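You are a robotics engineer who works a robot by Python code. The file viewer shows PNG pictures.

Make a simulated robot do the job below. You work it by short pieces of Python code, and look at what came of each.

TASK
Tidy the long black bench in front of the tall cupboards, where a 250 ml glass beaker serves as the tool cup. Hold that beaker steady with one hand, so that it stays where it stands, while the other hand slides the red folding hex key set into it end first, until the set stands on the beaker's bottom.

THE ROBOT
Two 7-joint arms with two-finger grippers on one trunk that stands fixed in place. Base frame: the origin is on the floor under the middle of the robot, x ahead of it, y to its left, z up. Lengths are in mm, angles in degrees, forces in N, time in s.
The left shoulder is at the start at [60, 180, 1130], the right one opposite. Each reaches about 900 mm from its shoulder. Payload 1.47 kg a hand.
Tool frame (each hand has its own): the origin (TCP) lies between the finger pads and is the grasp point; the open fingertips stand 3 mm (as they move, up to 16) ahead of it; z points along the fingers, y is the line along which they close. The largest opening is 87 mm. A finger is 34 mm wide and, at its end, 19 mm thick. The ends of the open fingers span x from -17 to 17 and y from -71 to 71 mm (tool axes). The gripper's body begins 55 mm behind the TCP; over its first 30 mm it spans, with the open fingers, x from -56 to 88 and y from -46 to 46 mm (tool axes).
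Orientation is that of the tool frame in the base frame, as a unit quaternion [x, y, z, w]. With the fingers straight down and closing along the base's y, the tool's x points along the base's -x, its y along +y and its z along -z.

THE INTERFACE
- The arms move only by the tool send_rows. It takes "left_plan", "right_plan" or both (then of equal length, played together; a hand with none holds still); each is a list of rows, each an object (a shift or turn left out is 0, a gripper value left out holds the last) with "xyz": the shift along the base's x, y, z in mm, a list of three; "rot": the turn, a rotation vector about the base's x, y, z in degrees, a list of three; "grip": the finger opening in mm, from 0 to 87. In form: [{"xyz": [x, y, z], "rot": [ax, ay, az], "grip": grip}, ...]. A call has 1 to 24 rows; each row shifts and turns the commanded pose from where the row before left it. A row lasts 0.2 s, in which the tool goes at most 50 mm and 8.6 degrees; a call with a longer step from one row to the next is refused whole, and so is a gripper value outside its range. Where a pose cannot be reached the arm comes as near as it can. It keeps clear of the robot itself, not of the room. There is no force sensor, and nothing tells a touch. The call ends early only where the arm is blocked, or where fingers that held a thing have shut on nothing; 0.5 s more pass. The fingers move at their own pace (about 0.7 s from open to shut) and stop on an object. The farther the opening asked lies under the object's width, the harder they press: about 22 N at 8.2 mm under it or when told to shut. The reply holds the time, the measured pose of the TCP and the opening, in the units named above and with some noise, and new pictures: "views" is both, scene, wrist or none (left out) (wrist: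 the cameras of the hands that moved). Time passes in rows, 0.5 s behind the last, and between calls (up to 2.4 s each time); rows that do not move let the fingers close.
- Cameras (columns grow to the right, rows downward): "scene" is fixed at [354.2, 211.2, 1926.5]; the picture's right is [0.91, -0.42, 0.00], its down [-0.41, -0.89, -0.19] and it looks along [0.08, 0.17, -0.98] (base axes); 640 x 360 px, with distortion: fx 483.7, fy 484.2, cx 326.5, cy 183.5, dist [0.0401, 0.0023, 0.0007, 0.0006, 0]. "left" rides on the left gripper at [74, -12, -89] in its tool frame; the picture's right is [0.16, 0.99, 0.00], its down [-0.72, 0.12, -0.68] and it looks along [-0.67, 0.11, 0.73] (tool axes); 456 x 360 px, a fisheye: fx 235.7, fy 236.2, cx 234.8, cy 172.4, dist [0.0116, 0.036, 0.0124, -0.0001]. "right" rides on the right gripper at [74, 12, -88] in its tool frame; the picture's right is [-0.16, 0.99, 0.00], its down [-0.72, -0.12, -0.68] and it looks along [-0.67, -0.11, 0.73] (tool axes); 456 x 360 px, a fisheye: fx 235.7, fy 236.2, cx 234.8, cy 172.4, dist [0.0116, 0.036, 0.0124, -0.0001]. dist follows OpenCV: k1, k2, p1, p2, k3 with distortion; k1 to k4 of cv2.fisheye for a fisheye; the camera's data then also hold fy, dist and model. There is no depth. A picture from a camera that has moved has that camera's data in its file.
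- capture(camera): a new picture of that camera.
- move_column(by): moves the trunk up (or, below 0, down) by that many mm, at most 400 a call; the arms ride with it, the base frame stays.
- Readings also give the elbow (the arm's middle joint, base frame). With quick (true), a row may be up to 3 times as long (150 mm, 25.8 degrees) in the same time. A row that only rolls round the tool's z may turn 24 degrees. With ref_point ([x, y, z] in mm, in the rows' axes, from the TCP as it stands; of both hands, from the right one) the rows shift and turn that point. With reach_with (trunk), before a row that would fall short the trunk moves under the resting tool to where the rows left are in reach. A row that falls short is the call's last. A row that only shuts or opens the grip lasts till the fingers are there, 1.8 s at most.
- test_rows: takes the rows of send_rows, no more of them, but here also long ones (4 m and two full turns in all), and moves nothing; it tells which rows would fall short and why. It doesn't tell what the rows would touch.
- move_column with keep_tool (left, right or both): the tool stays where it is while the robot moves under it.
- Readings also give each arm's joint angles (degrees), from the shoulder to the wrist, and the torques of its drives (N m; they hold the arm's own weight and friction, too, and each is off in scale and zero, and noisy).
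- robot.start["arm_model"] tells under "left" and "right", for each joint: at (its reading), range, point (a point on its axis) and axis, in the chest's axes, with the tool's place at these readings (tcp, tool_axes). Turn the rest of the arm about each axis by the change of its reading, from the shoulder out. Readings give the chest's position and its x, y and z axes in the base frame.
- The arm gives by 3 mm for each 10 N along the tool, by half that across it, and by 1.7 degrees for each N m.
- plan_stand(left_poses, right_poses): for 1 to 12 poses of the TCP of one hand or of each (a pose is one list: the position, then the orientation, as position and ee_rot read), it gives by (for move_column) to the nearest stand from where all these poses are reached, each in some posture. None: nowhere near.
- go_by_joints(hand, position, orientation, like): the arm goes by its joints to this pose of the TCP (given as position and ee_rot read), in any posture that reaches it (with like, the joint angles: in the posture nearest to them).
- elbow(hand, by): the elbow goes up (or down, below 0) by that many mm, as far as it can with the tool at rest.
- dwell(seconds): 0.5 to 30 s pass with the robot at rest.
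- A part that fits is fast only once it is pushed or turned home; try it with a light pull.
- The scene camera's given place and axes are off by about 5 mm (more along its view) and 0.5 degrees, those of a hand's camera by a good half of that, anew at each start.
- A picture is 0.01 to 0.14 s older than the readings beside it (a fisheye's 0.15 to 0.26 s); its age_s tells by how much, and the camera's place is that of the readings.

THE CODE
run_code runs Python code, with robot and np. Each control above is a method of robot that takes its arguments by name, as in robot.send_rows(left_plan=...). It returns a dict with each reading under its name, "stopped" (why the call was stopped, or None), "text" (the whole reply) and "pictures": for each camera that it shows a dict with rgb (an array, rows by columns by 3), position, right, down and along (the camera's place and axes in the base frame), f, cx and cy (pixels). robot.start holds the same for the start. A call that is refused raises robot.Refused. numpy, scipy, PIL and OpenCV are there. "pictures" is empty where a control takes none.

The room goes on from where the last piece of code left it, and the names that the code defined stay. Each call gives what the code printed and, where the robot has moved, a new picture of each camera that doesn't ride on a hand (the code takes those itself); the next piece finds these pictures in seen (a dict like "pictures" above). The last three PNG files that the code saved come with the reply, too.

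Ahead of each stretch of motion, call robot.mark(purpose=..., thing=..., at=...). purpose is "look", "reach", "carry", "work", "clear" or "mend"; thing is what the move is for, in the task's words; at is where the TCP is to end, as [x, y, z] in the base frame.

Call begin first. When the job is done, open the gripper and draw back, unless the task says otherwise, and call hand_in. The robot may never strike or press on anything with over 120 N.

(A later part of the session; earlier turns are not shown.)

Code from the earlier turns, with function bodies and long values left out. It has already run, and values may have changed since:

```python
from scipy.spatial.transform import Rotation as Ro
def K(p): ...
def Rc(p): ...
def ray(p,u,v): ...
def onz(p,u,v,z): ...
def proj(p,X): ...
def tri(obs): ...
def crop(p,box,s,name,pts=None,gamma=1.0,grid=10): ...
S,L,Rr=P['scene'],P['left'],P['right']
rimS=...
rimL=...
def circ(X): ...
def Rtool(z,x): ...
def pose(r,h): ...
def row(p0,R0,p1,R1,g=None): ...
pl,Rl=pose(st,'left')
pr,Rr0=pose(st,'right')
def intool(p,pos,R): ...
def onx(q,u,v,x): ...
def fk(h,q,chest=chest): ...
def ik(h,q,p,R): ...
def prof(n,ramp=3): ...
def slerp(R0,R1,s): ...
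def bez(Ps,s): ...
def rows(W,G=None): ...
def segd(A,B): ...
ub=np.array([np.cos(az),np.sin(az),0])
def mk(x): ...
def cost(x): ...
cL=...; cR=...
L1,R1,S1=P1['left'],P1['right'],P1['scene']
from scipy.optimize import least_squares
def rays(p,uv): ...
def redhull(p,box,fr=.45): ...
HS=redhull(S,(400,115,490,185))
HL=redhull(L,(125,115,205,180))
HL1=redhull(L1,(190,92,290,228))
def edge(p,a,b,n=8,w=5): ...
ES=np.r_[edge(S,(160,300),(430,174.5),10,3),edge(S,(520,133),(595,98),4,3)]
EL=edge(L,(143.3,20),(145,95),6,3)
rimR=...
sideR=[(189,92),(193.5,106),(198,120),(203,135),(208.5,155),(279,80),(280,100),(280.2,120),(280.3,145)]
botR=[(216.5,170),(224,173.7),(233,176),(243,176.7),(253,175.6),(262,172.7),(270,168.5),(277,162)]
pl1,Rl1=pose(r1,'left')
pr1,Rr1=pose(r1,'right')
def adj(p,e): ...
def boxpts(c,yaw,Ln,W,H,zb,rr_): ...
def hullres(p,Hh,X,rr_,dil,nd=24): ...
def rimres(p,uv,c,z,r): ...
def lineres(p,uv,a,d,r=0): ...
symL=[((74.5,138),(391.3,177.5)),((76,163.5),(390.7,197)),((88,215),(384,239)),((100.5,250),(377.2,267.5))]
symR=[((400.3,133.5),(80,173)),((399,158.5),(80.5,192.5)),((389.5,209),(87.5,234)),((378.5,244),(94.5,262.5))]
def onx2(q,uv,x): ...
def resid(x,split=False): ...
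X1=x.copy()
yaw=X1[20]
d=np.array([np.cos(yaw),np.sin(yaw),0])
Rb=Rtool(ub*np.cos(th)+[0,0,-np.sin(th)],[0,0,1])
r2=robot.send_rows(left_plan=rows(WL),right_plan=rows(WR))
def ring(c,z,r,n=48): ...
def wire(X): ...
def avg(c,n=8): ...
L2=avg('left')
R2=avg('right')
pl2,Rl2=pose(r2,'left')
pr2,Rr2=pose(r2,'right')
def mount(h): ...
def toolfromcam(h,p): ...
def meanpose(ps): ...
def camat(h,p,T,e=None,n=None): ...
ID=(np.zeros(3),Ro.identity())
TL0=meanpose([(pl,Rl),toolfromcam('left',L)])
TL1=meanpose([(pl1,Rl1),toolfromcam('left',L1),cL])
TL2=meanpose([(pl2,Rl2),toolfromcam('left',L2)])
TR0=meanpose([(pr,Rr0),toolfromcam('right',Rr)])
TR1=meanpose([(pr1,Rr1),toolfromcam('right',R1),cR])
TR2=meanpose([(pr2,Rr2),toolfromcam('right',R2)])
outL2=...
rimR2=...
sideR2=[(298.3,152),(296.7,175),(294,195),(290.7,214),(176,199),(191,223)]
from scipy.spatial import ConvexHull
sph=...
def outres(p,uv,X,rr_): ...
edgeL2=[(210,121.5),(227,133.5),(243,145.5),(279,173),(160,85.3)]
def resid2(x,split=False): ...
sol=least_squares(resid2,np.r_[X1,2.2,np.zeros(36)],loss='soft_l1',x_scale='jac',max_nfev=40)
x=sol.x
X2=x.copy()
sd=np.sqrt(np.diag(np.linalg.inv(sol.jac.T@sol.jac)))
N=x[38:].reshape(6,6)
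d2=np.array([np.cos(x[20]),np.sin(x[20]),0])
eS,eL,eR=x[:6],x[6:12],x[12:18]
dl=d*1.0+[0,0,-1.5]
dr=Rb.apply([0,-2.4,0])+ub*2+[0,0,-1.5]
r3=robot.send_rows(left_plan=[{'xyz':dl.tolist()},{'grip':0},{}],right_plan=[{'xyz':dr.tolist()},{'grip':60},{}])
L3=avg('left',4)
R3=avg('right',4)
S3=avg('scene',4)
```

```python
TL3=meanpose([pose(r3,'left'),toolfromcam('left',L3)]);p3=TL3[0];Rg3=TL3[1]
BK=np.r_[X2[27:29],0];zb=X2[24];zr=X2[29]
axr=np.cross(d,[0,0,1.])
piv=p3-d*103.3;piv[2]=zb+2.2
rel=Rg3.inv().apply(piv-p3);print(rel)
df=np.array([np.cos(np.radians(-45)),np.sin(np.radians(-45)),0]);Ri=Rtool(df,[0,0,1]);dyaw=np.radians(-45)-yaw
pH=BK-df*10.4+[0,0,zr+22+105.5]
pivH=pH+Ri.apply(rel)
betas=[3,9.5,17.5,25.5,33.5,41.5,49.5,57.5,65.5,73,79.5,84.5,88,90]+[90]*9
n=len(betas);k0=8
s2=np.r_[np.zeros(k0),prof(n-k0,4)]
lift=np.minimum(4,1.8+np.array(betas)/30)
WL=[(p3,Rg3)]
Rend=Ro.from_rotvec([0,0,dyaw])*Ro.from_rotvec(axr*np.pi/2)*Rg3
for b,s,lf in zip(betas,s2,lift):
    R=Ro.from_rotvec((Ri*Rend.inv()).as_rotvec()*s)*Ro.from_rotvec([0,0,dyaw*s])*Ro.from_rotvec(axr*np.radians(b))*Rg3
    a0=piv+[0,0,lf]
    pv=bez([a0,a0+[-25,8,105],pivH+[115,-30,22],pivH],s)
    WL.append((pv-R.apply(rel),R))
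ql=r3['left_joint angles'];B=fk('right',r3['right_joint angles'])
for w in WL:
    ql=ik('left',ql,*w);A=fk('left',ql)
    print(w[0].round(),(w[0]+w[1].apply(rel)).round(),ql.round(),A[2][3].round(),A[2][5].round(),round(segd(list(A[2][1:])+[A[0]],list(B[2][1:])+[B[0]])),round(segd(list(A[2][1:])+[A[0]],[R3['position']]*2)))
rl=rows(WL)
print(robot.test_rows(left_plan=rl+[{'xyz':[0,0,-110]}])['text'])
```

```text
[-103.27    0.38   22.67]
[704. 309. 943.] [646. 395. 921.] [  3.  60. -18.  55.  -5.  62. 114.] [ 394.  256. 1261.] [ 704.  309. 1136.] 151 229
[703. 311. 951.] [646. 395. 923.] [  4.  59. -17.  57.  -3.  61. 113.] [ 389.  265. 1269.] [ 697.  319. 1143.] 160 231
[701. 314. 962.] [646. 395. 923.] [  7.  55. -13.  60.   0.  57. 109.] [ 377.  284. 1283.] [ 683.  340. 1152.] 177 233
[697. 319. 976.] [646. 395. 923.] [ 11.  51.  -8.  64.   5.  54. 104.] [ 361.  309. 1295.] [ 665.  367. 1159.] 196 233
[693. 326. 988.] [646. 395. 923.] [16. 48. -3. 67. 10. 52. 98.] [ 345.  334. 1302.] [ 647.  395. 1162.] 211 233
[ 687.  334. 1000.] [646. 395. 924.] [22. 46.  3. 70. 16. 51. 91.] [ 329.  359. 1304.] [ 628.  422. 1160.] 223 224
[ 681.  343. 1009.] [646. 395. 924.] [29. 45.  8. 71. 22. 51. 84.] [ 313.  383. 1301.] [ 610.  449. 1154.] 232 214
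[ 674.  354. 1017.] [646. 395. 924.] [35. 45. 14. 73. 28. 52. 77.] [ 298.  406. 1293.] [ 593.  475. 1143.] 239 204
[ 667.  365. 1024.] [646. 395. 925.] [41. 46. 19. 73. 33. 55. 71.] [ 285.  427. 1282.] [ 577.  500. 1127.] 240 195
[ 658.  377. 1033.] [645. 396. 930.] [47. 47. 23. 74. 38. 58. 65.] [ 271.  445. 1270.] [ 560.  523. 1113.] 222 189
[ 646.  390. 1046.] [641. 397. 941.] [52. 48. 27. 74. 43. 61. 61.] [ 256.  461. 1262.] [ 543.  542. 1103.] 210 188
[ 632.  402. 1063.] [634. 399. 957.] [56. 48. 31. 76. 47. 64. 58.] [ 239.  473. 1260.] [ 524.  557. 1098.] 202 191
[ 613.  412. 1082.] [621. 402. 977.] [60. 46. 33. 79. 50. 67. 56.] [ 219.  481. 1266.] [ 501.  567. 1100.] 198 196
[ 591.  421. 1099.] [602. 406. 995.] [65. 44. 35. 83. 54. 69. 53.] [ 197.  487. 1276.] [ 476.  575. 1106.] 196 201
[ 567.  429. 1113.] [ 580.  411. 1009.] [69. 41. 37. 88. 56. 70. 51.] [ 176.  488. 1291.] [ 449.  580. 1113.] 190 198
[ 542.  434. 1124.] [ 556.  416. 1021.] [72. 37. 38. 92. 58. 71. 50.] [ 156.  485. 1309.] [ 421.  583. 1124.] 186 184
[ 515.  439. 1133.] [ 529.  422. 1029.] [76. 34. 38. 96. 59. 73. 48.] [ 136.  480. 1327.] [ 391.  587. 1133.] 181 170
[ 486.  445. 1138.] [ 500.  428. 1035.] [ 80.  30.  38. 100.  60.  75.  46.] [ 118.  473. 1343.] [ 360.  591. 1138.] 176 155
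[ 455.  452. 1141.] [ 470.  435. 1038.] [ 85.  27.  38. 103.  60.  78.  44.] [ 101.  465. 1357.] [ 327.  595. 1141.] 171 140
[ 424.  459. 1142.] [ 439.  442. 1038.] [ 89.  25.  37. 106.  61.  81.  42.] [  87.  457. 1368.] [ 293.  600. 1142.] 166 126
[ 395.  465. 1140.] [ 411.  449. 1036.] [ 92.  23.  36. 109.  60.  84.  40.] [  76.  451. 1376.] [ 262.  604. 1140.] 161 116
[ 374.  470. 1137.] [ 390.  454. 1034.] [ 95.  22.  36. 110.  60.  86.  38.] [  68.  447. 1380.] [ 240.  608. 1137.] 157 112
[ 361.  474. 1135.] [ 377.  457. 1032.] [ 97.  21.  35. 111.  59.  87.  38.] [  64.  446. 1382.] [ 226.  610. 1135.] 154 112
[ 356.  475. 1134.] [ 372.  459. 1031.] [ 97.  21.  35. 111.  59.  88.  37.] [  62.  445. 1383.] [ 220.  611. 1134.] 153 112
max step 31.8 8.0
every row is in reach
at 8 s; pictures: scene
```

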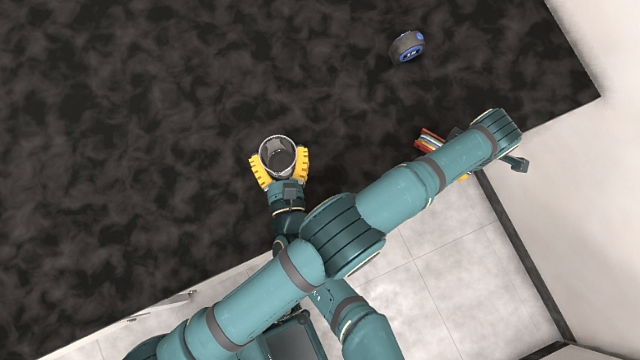

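```python
robot.mark(purpose='carry',thing='red folding hex key set',at=[float(v) for v in pH])
r4=robot.send_rows(left_plan=rl);print(r4['text'])
L4=avg('left',4);R4=avg('right',4);S4=avg('scene',4)
crop(L4,(80,40,400,300),4,'a.png',gamma=.6)
crop(R4,(0,0,456,300),3,'b.png',gamma=.7,grid=20)
crop(S4,(195,70,345,230),6,'c.png',gamma=.7,pts=rimS)
```

```text
t: 11.1
left_position: [589.8, 420.6, 1098.0]
left_ee_rot: [0.643, -0.321, 0.623, 0.309]
left_width: 0.0
left_joint angles: [65.6, 44.1, 36.7, 83.4, 53.0, 67.9, 53.4]
left_joint torques: [-4.53, -20.98, 9.5, -3.8, 0.63, 0.74, -0.25]
left_elbow: [195.0, 490.4, 1272.3]
right_position: [361.1, 466.7, 981.0]
right_ee_rot: [0.589, 0.461, 0.523, -0.408]
right_width: 64.9
right_joint angles: [-32.1, 84.1, 31.3, 91.4, 158.2, 42.9, -35.5]
right_joint torques: [-5.6, -22.93, 8.25, -4.06, -0.56, 1.23, -0.16]
right_elbow: [360.4, 16.4, 1207.1]
left joints allow a turn about the tool's z of: [290.0, -120.0]
trunk travel left (down, up): [-130.0, 100.0]
chest position: [30.2, 0.5, 1130.8]
chest axes: [[1.0, -0.0001, 0.0004], [0.0001, 1.0, 0.0001], [-0.0004, -0.0001, 1.0]]
stopped in row 14 (left hand): the held thing left the tool; the commanded pose is now the measured one
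left [ 547.4   498.   1174.55] [0.14 0.   0.09] ['stopped', 'text', 'taken', 'pictures'] taken
right [ 355.77  387.5  1063.8 ] [0.04 0.   0.  ] ['stopped', 'text', 'taken', 'pictures'] taken
scene [ 354.2  211.2 1926.5] [0. 0. 0.] ['stopped', 'text', 'taken', 'pictures'] taken
at 11 s; pictures: scene, a.png, b.png, c.png
```

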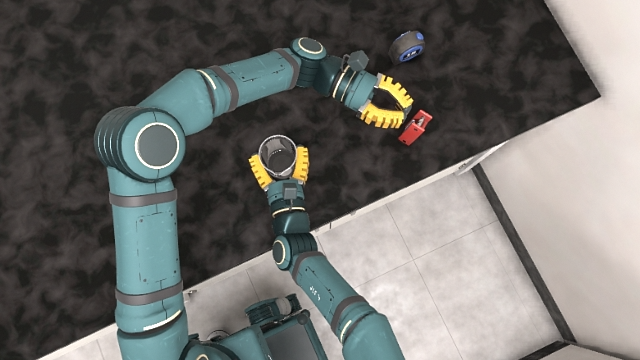

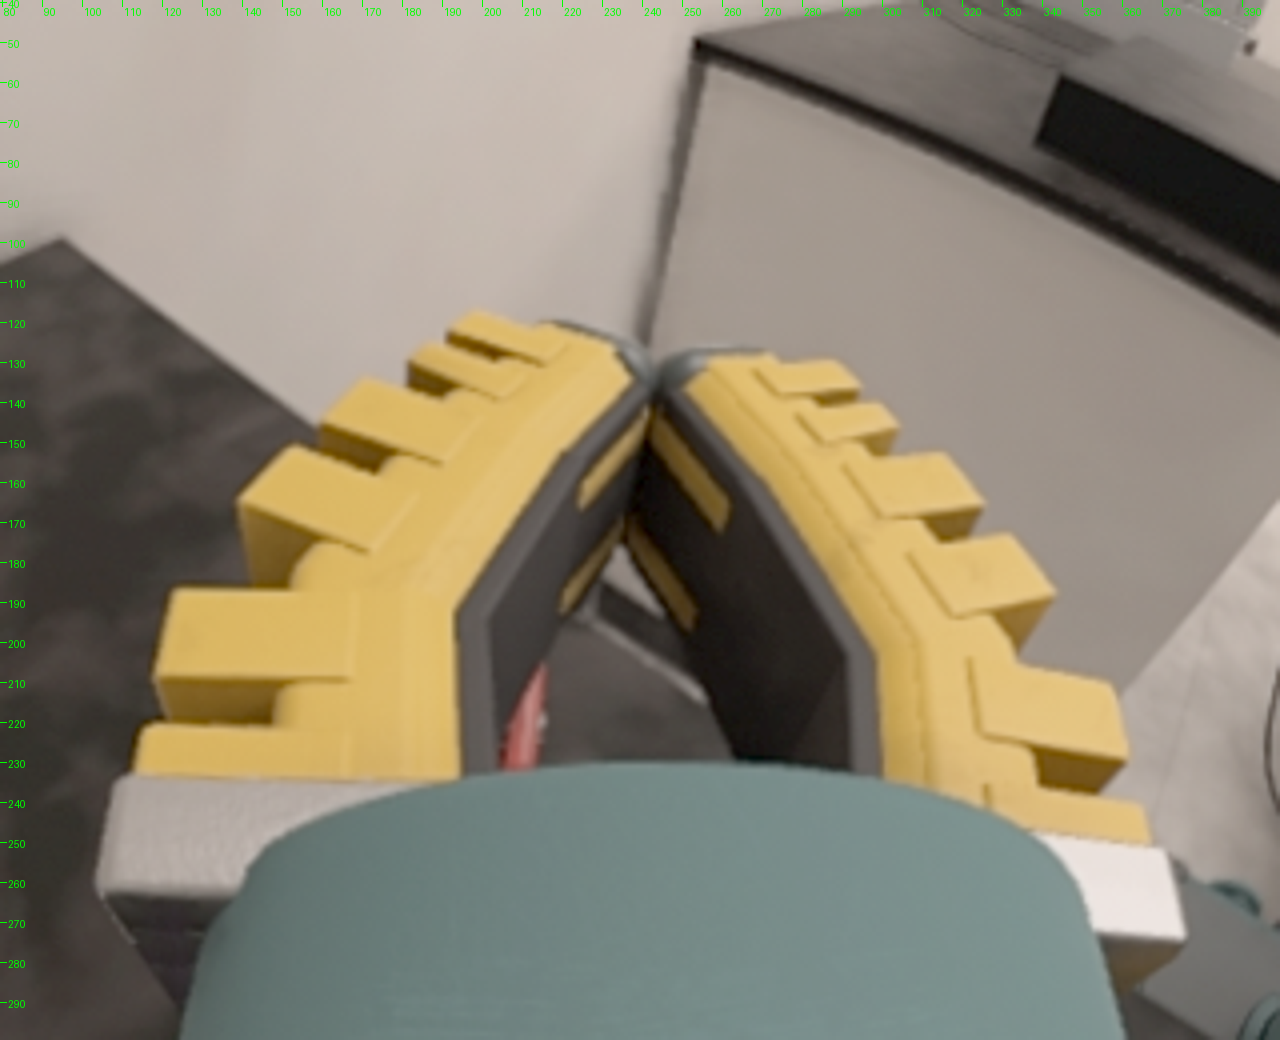

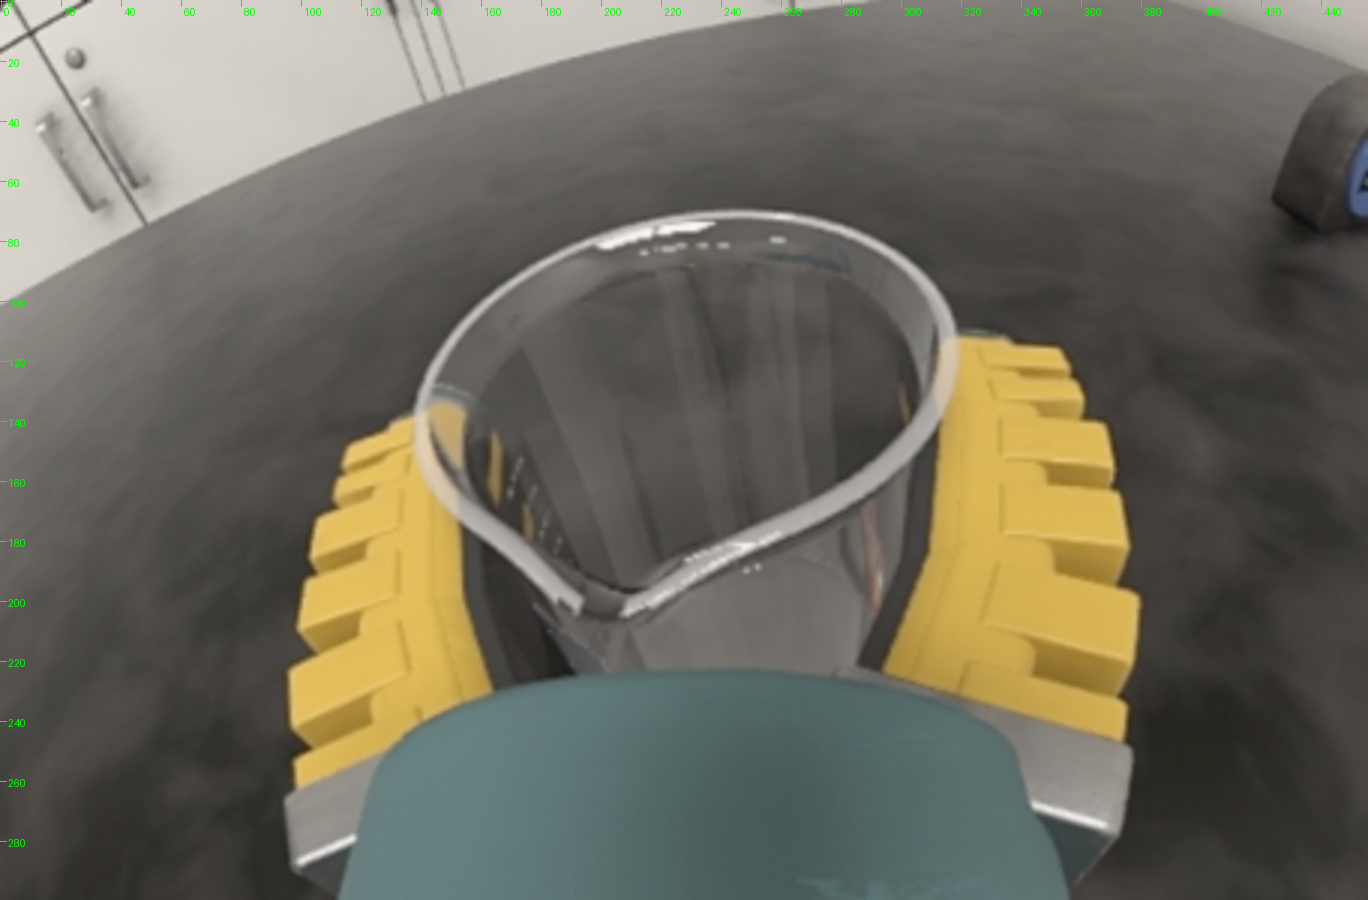

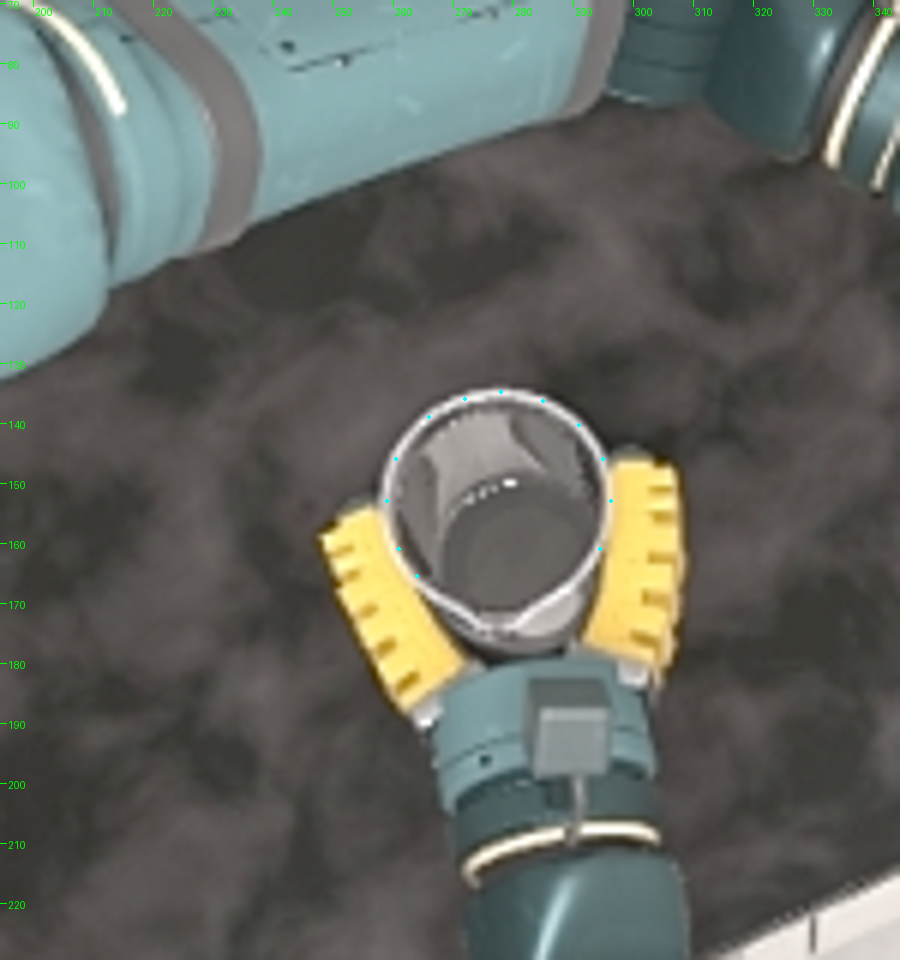

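```python
L5=avg('left',4);S5=avg('scene',6)
crop(S4,(350,65,470,175),8,'a.png',gamma=.7)
crop(S5,(350,65,470,175),8,'b.png',gamma=.7)
crop(L5,(150,100,330,250),6,'c.png',gamma=.6)
```

```text
left [ 547.3  498.1 1174.6] [0. 0. 0.] ['stopped', 'text', 'taken', 'pictures'] taken
scene [ 354.2  211.2 1926.5] [0. 0. 0.] ['stopped', 'text', 'taken', 'pictures'] taken
at 12 s; pictures: a.png, b.png, c.png
```

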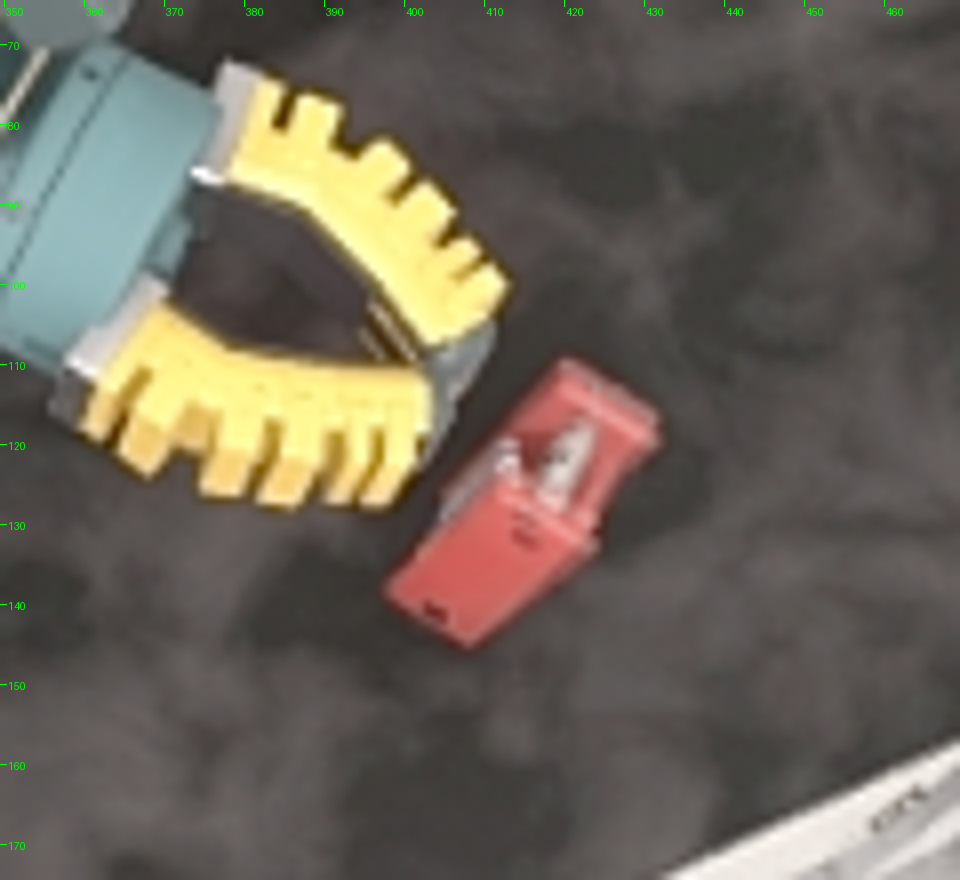

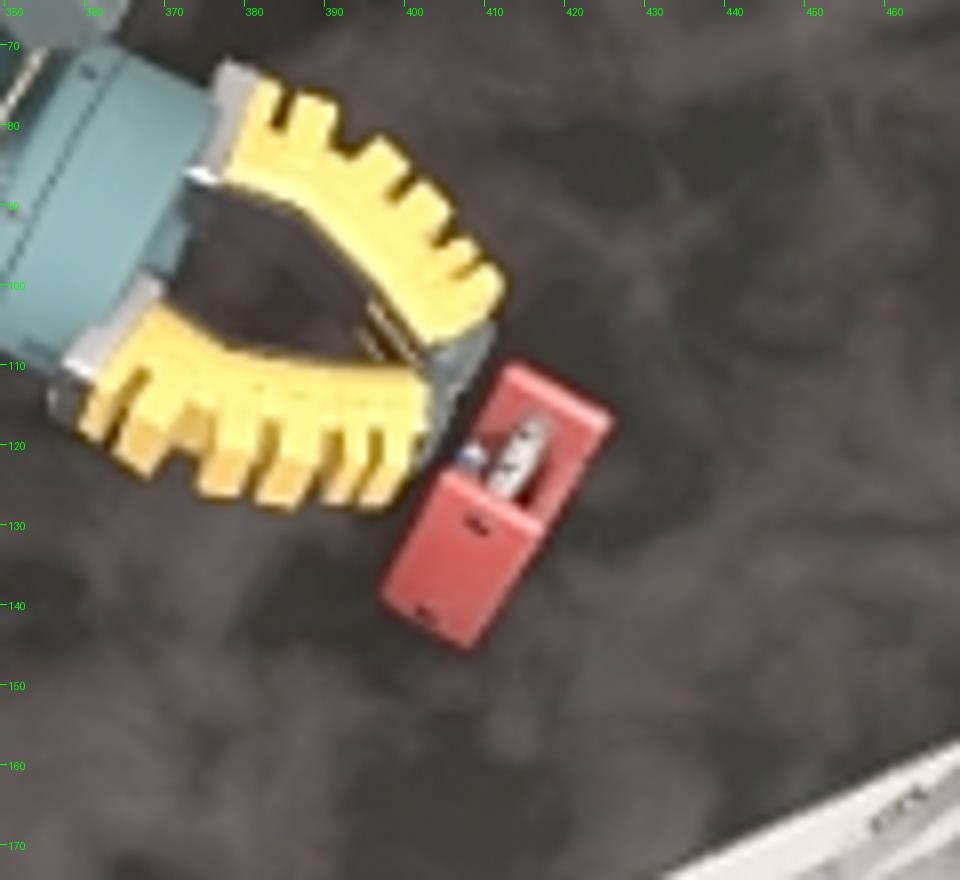

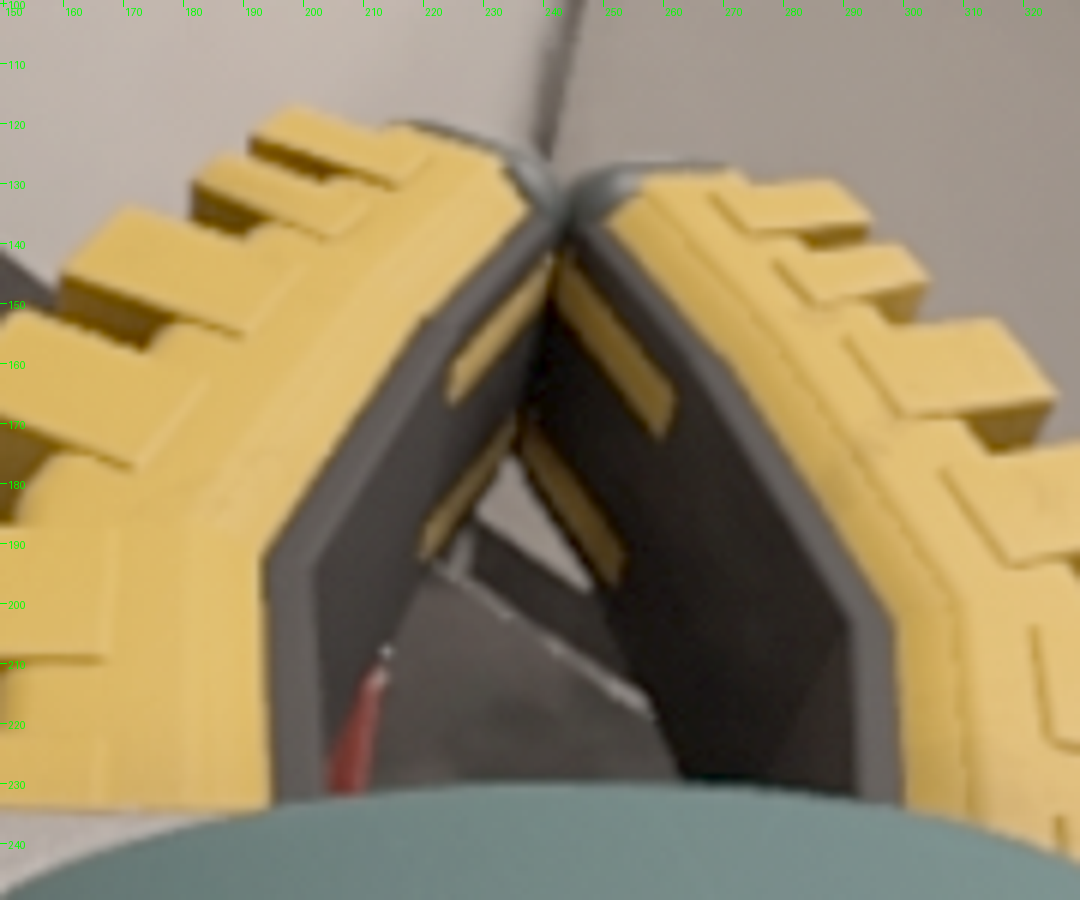

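```python
Lc=camat('left',L,ID,eL)
def onax(q,uv,k,val):
    dd=rays(q,[uv])[0];return (q['position']+dd*(val-q['position'][k])/dd[k]).round(1)
for z in (8,10,12,14):
    print(z,'tip line',onax(Lc,(243,134),2,z),onax(Lc,(235,175),2,z),'patch fronts',onax(Lc,(241.5,141.5),2,z),onax(Lc,(240.5,149),2,z),onax(Lc,(236.5,168),2,z),onax(Lc,(235.7,174),2,z))
print('closed ribs',[onax(Lc,p,0,17) for p in [(198,117),(289,130),(233,126),(238,134),(250,136),(256,129)]])
print('grip ribs',[onax(Lc,p,0,17) for p in [(158,116),(323,140),(142,136.5),(337,161)]],[onax(Lc,p,0,14) for p in [(202,124),(283,135.5),(184,190),(306,202)]])
Sa=adj(S5,eS)
top=[(413,109.5),(426.3,116.5),(417.3,131),(404.3,124)];bot=[(396.8,138.7),(408,145.7)]
print([onz(Sa,*p,zb+103.5).round(1) for p in top],[onz(Sa,*p,zb+.5).round(1) for p in bot])
H5=redhull(S5,(390,100,440,155))
def upbox(c,yaw,rc=2.2,Ln=X2[21],W=X2[22],H=X2[23],z0=zb): return boxpts(c,yaw,H,W,Ln,z0,rc)
H5=H5[~((H5[:,0]<403)&(H5[:,1]<128))&~((H5[:,0]<411)&(H5[:,1]<110))&(H5[:,1]>107)]
so=least_squares(lambda v:hullres(Sa,H5,upbox(v[:2],v[2]),2.2,.1),[630,410,yaw],loss='soft_l1');print(so.x,np.degrees(so.x[2]),so.fun)
crop(S5,(385,95,440,155),14,'b.png',gamma=.7,pts=proj(Sa,wire(upbox(so.x[:2],so.x[2],0))))
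crop(L3,(170,105,320,235),8,'a.png',gamma=.45)
crop(L2,(270,120,350,235),8,'c.png',gamma=.45)
```

```text
8 tip line [11.   0.4  8. ] [-16.4   0.8   8. ] patch fronts [6.5 0.4 8. ] [1.9 0.7 8. ] [-11.1   0.8   8. ] [-15.5   1.1   8. ]
10 tip line [ 9.7  0.7 10. ] [-18.2   1.1  10. ] patch fronts [ 5.2  0.7 10. ] [ 0.4  1.  10. ] [-12.8   1.1  10. ] [-17.4   1.4  10. ]
12 tip line [ 8.5  0.9 12. ] [-20.    1.4  12. ] patch fronts [ 3.8  1.  12. ] [-1.   1.3 12. ] [-14.6   1.4  12. ] [-19.2   1.7  12. ]
14 tip line [ 7.2  1.2 14. ] [-21.9   1.7  14. ] patch fronts [ 2.4  1.3 14. ] [-2.5  1.6 14. ] [-16.3   1.7  14. ] [-21.   2.  14.]
closed ribs [array([ 17. , -22. ,   8.4]), array([17. , 22.1,  8.3]), array([17. , -5.5,  4.2]), array([17. , -3.3, -1.9]), array([17. ,  2.1, -2.2]), array([17. ,  5.2,  4.4])]
grip ribs [array([ 17. , -40.4,   5.5]), array([17. , 39.6,  4.4]), array([ 17. , -42.7, -11.8]), array([ 17. ,  41.8, -11.4])] [array([ 14. , -19.8,   7.5]), array([14. , 19.7,  7.2]), array([ 14. , -21.4, -35. ]), array([ 14. ,  21.6, -34.8])]
[array([ 635.9,  431.6, 1022.1]), array([ 652.7,  408.1, 1022.1]), array([ 623.9,  389.5, 1022.1]), array([ 607.6,  412.6, 1022.1])] [array([607.5, 413.2, 919.1]), array([622.2, 389.3, 919.1])]
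[629.92 410.29  -1.02] -58.1682500613132 [ 0.24  0.15 -0.1   0.28  0.34  0.38  0.37  0.21 -0.1   0.06  0.31  0.41  0.43  0.34  0.04 -0.07  0.17  0.3   0.38  0.28  0.02  0.24  0.28  0.28]
at 12 s; pictures: b.png, a.png, c.png
```

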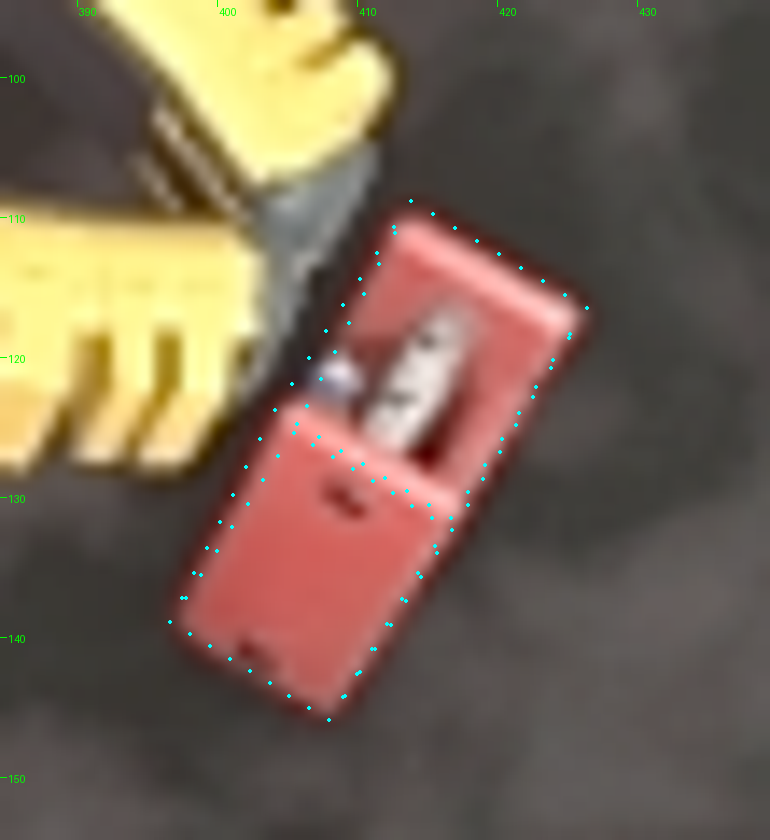

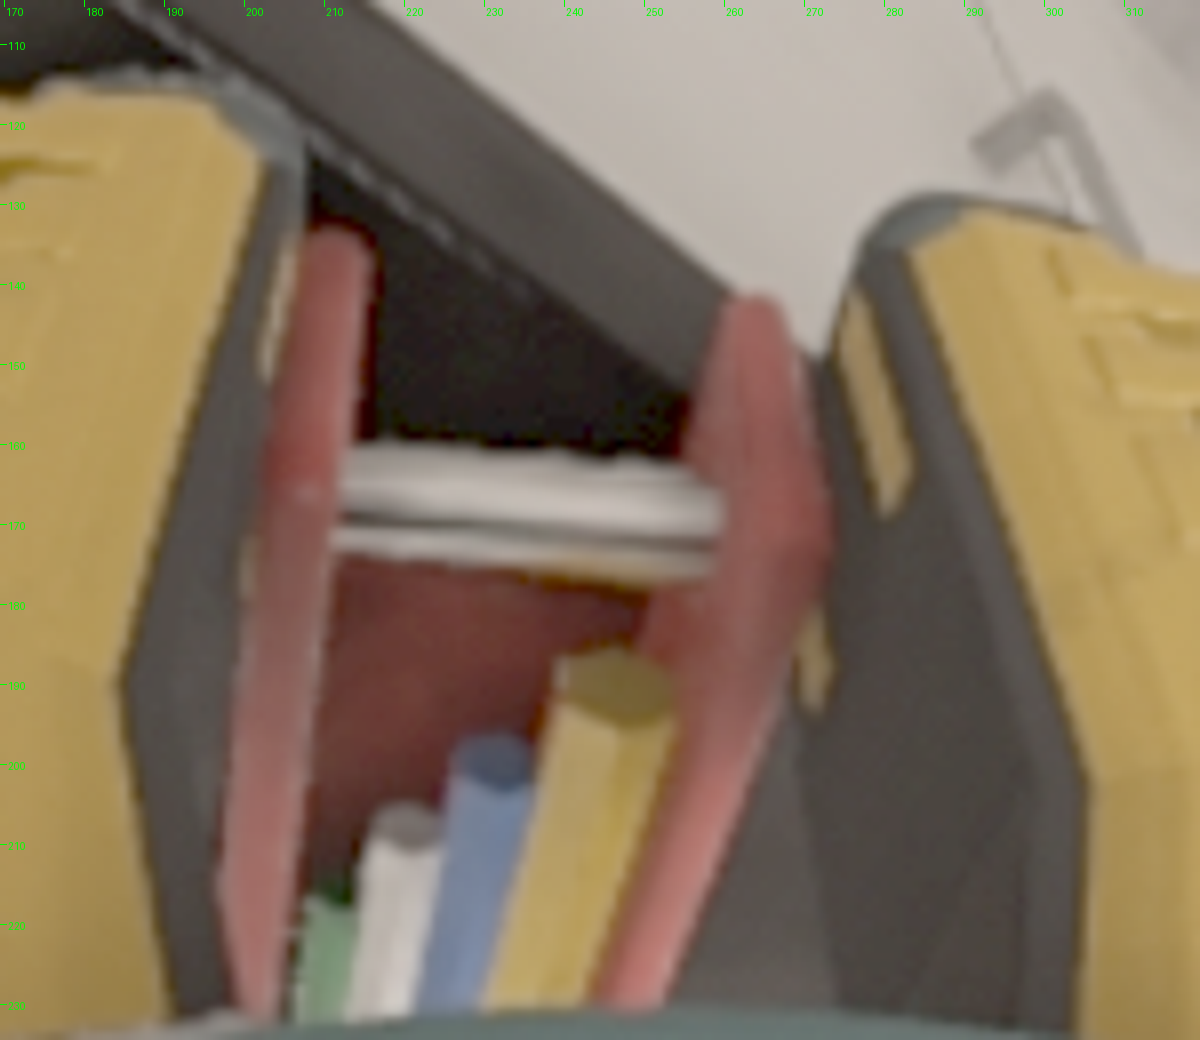

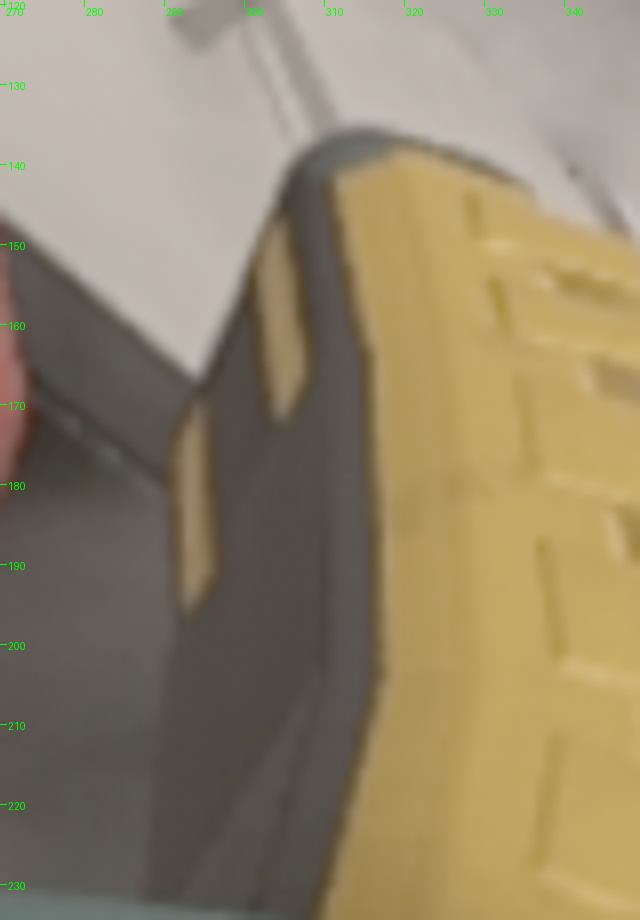

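```python
TL5=meanpose([pose(r4,'left'),toolfromcam('left',L5)]);p5,R5=TL5
yaw5=so.x[2];d5=np.array([np.cos(yaw5),np.sin(yaw5),0]);Rg2=Rtool([0,0,-1],d5)
pG2=np.r_[so.x[:2],1016.]
n=16;sr=np.r_[prof(13,2.5),np.ones(3)];sp=prof(n,3)
WL=[(p5,R5)]+[(bez([p5,pG2+[-4,1,92],pG2+[0,0,70],pG2],a),slerp(R5,Rg2,b)) for a,b in zip(sp,sr)]
ql=r4['left_joint angles']
for w in WL:
    ql=ik('left',ql,*w);A=fk('left',ql)
    print(w[0].round(),'set top in tool',w[1].inv().apply(np.r_[so.x[:2],1023]-w[0]).round(),ql.round(),A[2][3].round(),round(segd(list(A[2][1:])+[A[0]],list(B[2][1:])+[B[0]])))
rl=rows(WL,[None,None,60]+[None]*(n-3))
for azi in (-50,-58,-66,-74):
    Ri=Rtool([0,0,-1],[np.cos(np.radians(azi)),np.sin(np.radians(azi)),0])
    print(azi,robot.test_rows(left_plan=rl+[{'xyz':[0,0,110],'grip':32},row(pG2+[0,0,110],Rg2,BK+[0,0,1126],Ri),{'xyz':[0,0,-110]},{'grip':45}])['text'])
```

```text
[ 590.  421. 1098.] set top in tool [-74. -25.  36.] [66. 44. 37. 84. 53. 68. 53.] [ 194.  489. 1274.] 194
[ 592.  421. 1098.] set top in tool [-73. -24.  37.] [65. 43. 36. 83. 52. 67. 54.] [ 196.  486. 1280.] 200
[ 596.  420. 1099.] set top in tool [-71. -21.  40.] [62. 41. 34. 83. 49. 65. 57.] [ 201.  477. 1293.] 216
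[ 602.  418. 1100.] set top in tool [-67. -17.  45.] [59. 38. 31. 81. 43. 63. 62.] [ 208.  463. 1309.] 235
[ 608.  416. 1100.] set top in tool [-62. -13.  50.] [54. 36. 27. 80. 37. 61. 68.] [ 217.  449. 1323.] 252
[ 613.  415. 1099.] set top in tool [-55. -10.  54.] [49. 35. 23. 78. 31. 60. 74.] [ 226.  435. 1334.] 266
[ 617.  414. 1096.] set top in tool [-48.  -7.  56.] [44. 34. 19. 77. 24. 59. 80.] [ 236.  421. 1343.] 272
[ 621.  413. 1092.] set top in tool [-39.  -5.  58.] [39. 34. 15. 75. 16. 59. 86.] [ 247.  406. 1349.] 269
[ 623.  412. 1087.] set top in tool [-30.  -3.  57.] [33. 34. 11. 73.  9. 60. 91.] [ 259.  392. 1353.] 266
[ 626.  411. 1081.] set top in tool [-20.  -2.  54.] [28. 35.  7. 72.  2. 61. 97.] [ 272.  378. 1355.] 260
[ 627.  411. 1073.] set top in tool [-12.  -1.  48.] [ 23.  36.   3.  70.  -5.  63. 102.] [ 286.  363. 1354.] 254
[ 628.  411. 1063.] set top in tool [-4. -1. 40.] [ 19.  38.  -1.  69. -12.  65. 106.] [ 301.  348. 1350.] 246
[ 629.  410. 1053.] set top in tool [-1. -0. 30.] [ 16.  40.  -4.  68. -16.  66. 109.] [ 312.  337. 1345.] 239
[ 630.  410. 1040.] set top in tool [ 0. -0. 17.] [ 15.  41.  -5.  68. -18.  65. 110.] [ 318.  334. 1340.] 234
[ 630.  410. 1028.] set top in tool [ 0. -0.  5.] [ 15.  42.  -5.  69. -18.  64. 110.] [ 321.  335. 1336.] 232
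[ 630.  410. 1020.] set top in tool [ 0. -0. -3.] [ 16.  42.  -5.  69. -18.  63. 110.] [ 323.  335. 1333.] 230
[ 630.  410. 1016.] set top in tool [-0. -0. -7.] [ 16.  43.  -5.  69. -18.  63. 110.] [ 324.  336. 1331.] 230
max step 12.3 8.08
-50 every row is in reach
-58 every row is in reach
-66 every row is in reach
-74 every row is in reach
at 12 s; pictures: scene
```

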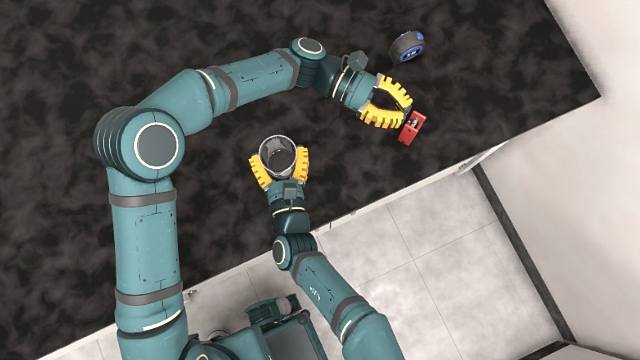

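```python
rl=rows(WL,[58]+[None]*(n-1))
robot.mark(purpose='mend',thing='red folding hex key set',at=[float(v) for v in pG2])
r6=robot.send_rows(left_plan=rl);print(r6['text'])
L6=avg('left',4);S6=avg('scene',2)
TL6=meanpose([pose(r6,'left'),toolfromcam('left',L6)]);print(TL6[0])
c6=camat('left',L6,TL6,eL)
crop(L6,(100,70,380,280),4,'a.png',gamma=.6,pts=proj(c6,wire(upbox(so.x[:2],so.x[2],0))))
crop(L6,(185,120,305,240),8,'b.png',gamma=.6)
```

```text
max step 12.3 8.08
t: 15.8
left_position: [629.2, 410.9, 1016.2]
left_ee_rot: [0.874, -0.486, 0.001, 0.0]
left_width: 59.8
left_joint angles: [14.7, 42.8, -6.7, 69.2, -16.2, 62.3, 109.4]
left_joint torques: [-5.92, -21.9, 4.4, -5.88, -0.16, -0.13, -0.32]
left_elbow: [326.1, 331.0, 1332.2]
right_position: [361.5, 466.8, 981.0]
right_ee_rot: [0.59, 0.461, 0.523, -0.408]
right_width: 64.9
right_joint angles: [-32.1, 84.1, 31.3, 91.4, 158.3, 42.9, -35.5]
right_joint torques: [-5.79, -22.39, 8.44, -4.27, -0.73, 1.14, -0.14]
right_elbow: [360.4, 16.4, 1207.1]
left joints allow a turn about the tool's z of: [300.0, -100.0]
trunk travel left (down, up): [-130.0, 100.0]
chest position: [30.7, 0.6, 1130.8]
chest axes: [[1.0, 0.0, -0.0001], [0.0, 1.0, 0.0], [0.0001, 0.0, 1.0]]
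left [ 678.1  355.3 1104.6] [0. 0. 0.] ['stopped', 'text', 'taken', 'pictures'] taken
scene [ 354.2  211.2 1926.5] [0. 0. 0.] ['stopped', 'text', 'taken', 'pictures'] taken
[ 629.03  411.26 1016.15]
at 16 s; pictures: scene, a.png, b.png
```

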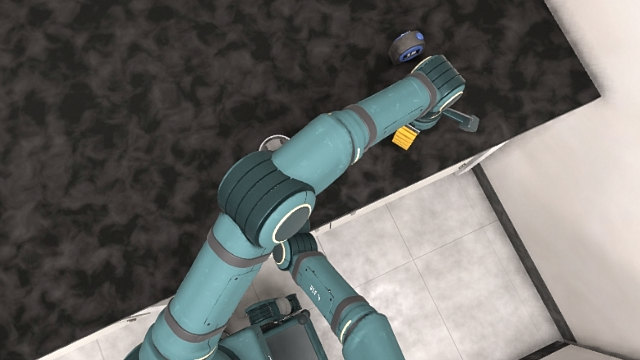

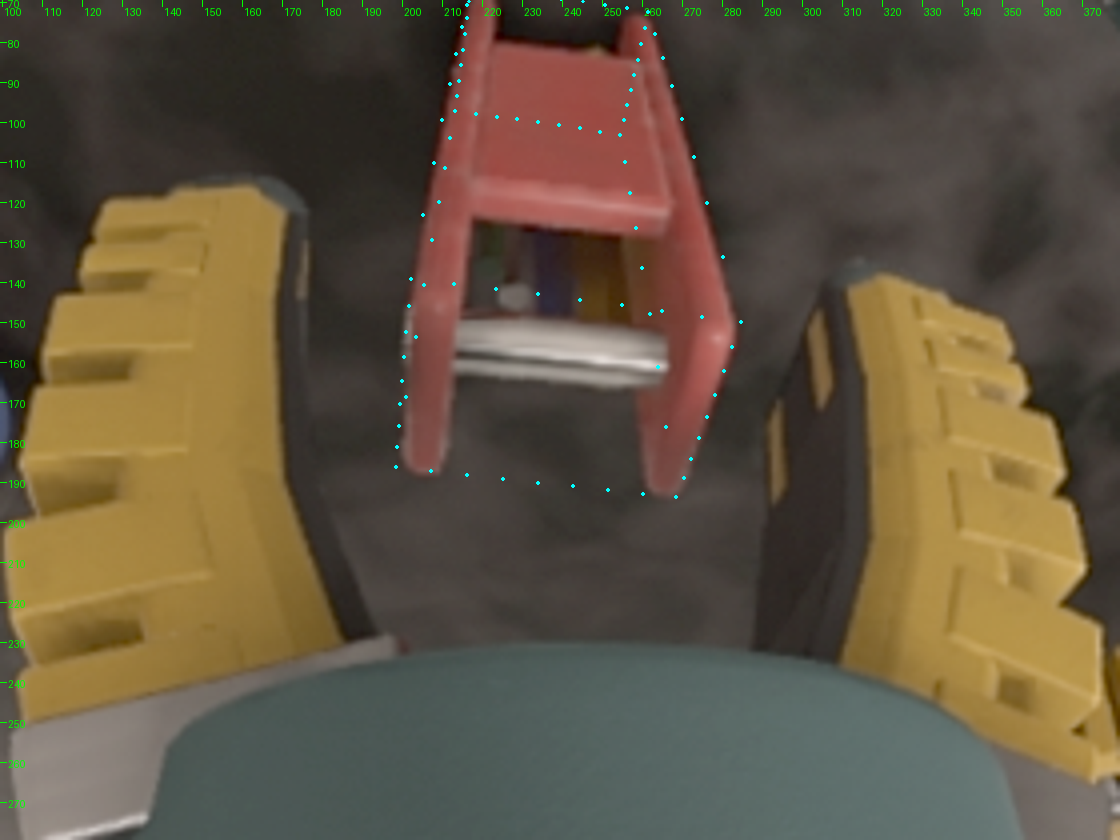

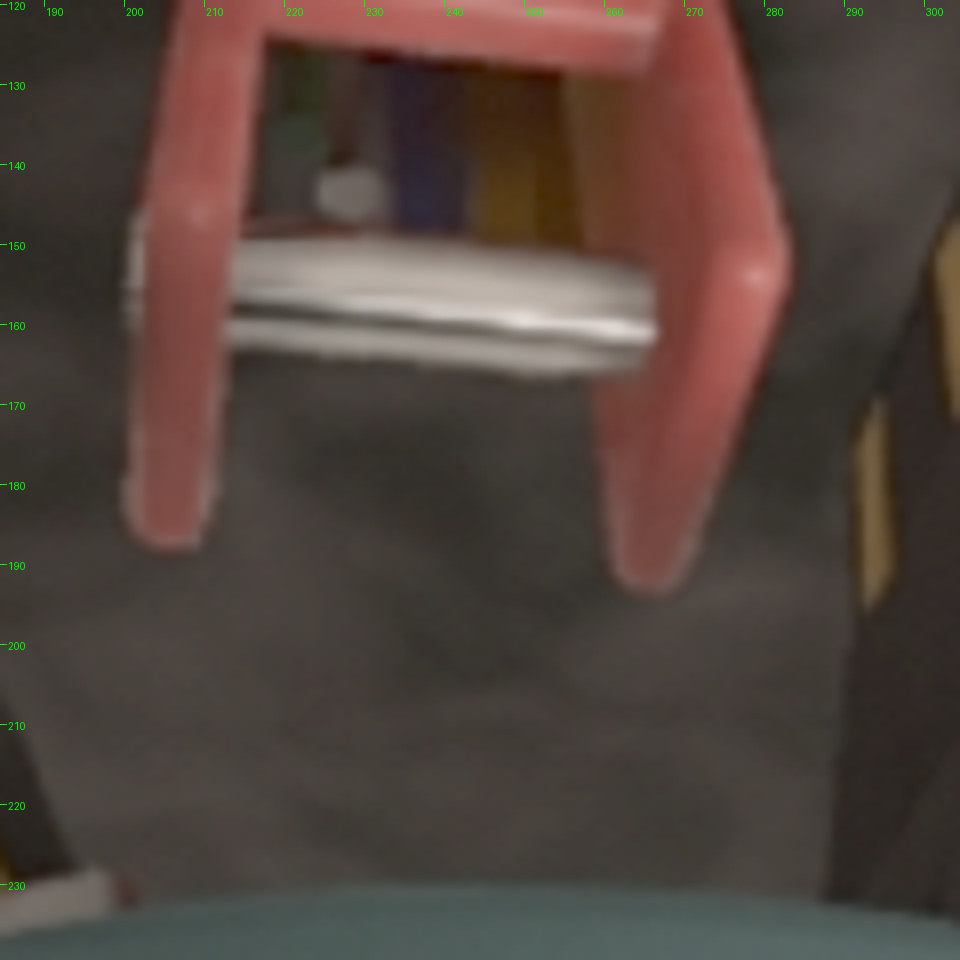

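```python
def toolbox(v,rc=2.2):
    # v: top-centre xyz in tool, rotvec deg
    Xb=np.array([[i*(X2[23]/2-rc),j*(X2[22]/2-rc),rc if k<0 else X2[21]-rc] for i in(-1,1) for j in(-1,1) for k in(-1,1)])
    return Ro.from_rotvec(np.radians(v[3:6])).apply(Xb)+v[:3]
def fitin(p,wr=1/3):
    Hh=redhull(p,(185,45,305,215))
    so=least_squares(lambda v:np.r_[hullres(Lc,Hh,toolbox(v),2.2,-.2,36)/.6,v[3:]*wr],[0,0,-7,0,0,0],loss='soft_l1')
    return so.x,np.abs(so.fun).max(),Hh
for wr in (3,.3): v6,m,Hh=fitin(L6,wr);print(v6,m)
crop(L6,(180,50,310,210),6,'a.png',gamma=.6,pts=np.r_[proj(Lc,wire(toolbox(v6,0)))])
```

```text
[ 0.23  0.42 -6.74 -0.17  0.1  -0.93] 2.7997532230398527
[ 0.01  0.43 -6.65 -0.18  0.21 -1.84] 2.340159353374344
at 16 s; pictures: a.png
```

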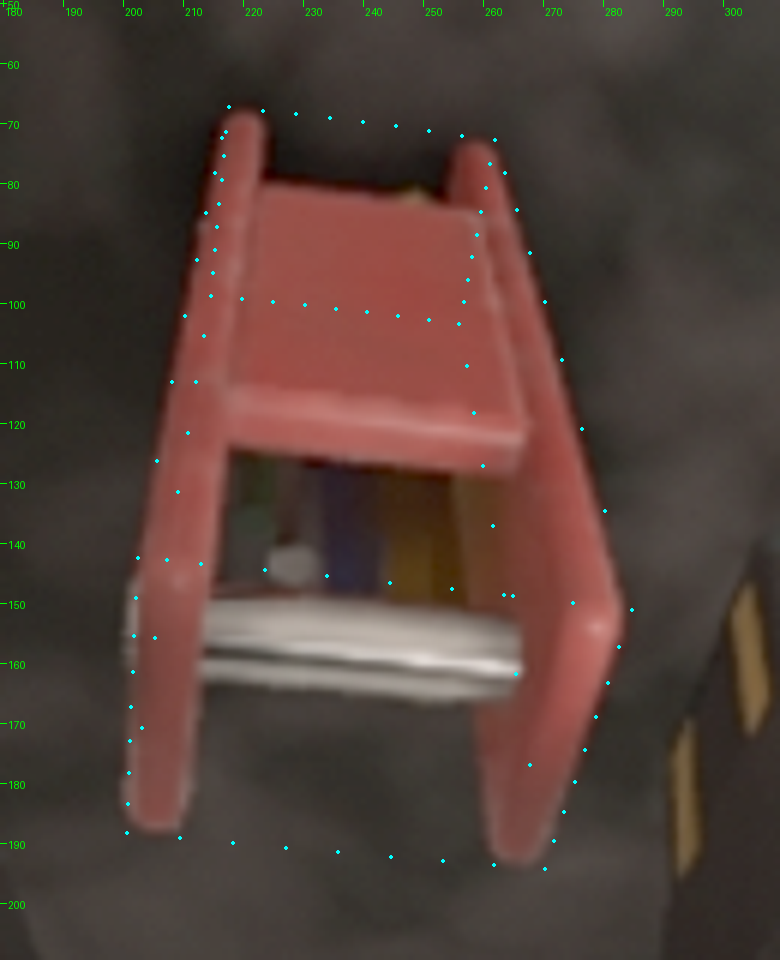

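```python
robot.mark(purpose='mend',thing='red folding hex key set',at=[float(v) for v in TL6[0]+[0,0,8]])
r7=robot.send_rows(left_plan=[{'grip':24}]);print(r7['t'],r7['left_position'],r7['left_width'],r7['left_joint torques'])
L7=avg('left',3);v7,m,_=fitin(L7,.3);print(v7,m)
if 29<r7['left_width']<38 and v7[2]<-4:
    r8=robot.send_rows(left_plan=[{'xyz':[0,0,3]},{'xyz':[0,0,5]}],views='wrist');print(r8['text'])
    L8=avg('left',3);v8,m,_=fitin(L8,.3);print(v8,m)
    crop(L8,(100,50,380,260),4,'b.png',gamma=.6)
crop(L7,(100,50,380,260),4,'a.png',gamma=.6)
```

```text
17.2 [629.9, 410.1, 1016.7] 31.5 [-6.37, -20.45, 4.78, -5.66, -0.01, -0.38, -0.31]
left [ 679.5  354.4 1105.5] [0. 0. 0.] ['stopped', 'text', 'taken', 'pictures'] taken
[-0.69  0.58 -6.15 -0.22  0.53 -1.22] 3.192470846791619
t: 18.2
left_position: [630.4, 409.9, 1024.2]
left_ee_rot: [0.874, -0.486, 0.001, 0.0]
left_width: 31.3
left_joint angles: [14.4, 42.3, -6.7, 68.7, -16.1, 63.2, 109.3]
left_joint torques: [-6.59, -23.23, 4.49, -7.02, -0.21, 0.01, -0.28]
left_elbow: [320.7, 329.3, 1335.0]
right_position: [361.5, 466.9, 981.0]
right_ee_rot: [0.59, 0.461, 0.523, -0.408]
right_width: 64.9
right_joint angles: [-32.1, 84.1, 31.3, 91.4, 158.2, 42.9, -35.4]
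right_joint torques: [-5.74, -22.59, 8.3, -4.31, -0.81, 1.2, -0.18]
right_elbow: [360.4, 16.4, 1207.1]
left joints allow a turn about the tool's z of: [300.0, -100.0]
trunk travel left (down, up): [-130.0, 100.0]
chest position: [30.7, 0.7, 1130.8]
chest axes: [[1.0, 0.0, -0.0001], [0.0, 1.0, -0.0001], [0.0001, 0.0001, 1.0]]
left [ 678.1  353.7 1112.3] [0. 0. 0.] ['stopped', 'text', 'taken', 'pictures'] taken
[-0.76  0.85 -5.23  0.01  0.55 -1.06] 2.5237755379349527
at 18 s; pictures: scene, b.png, a.png
```

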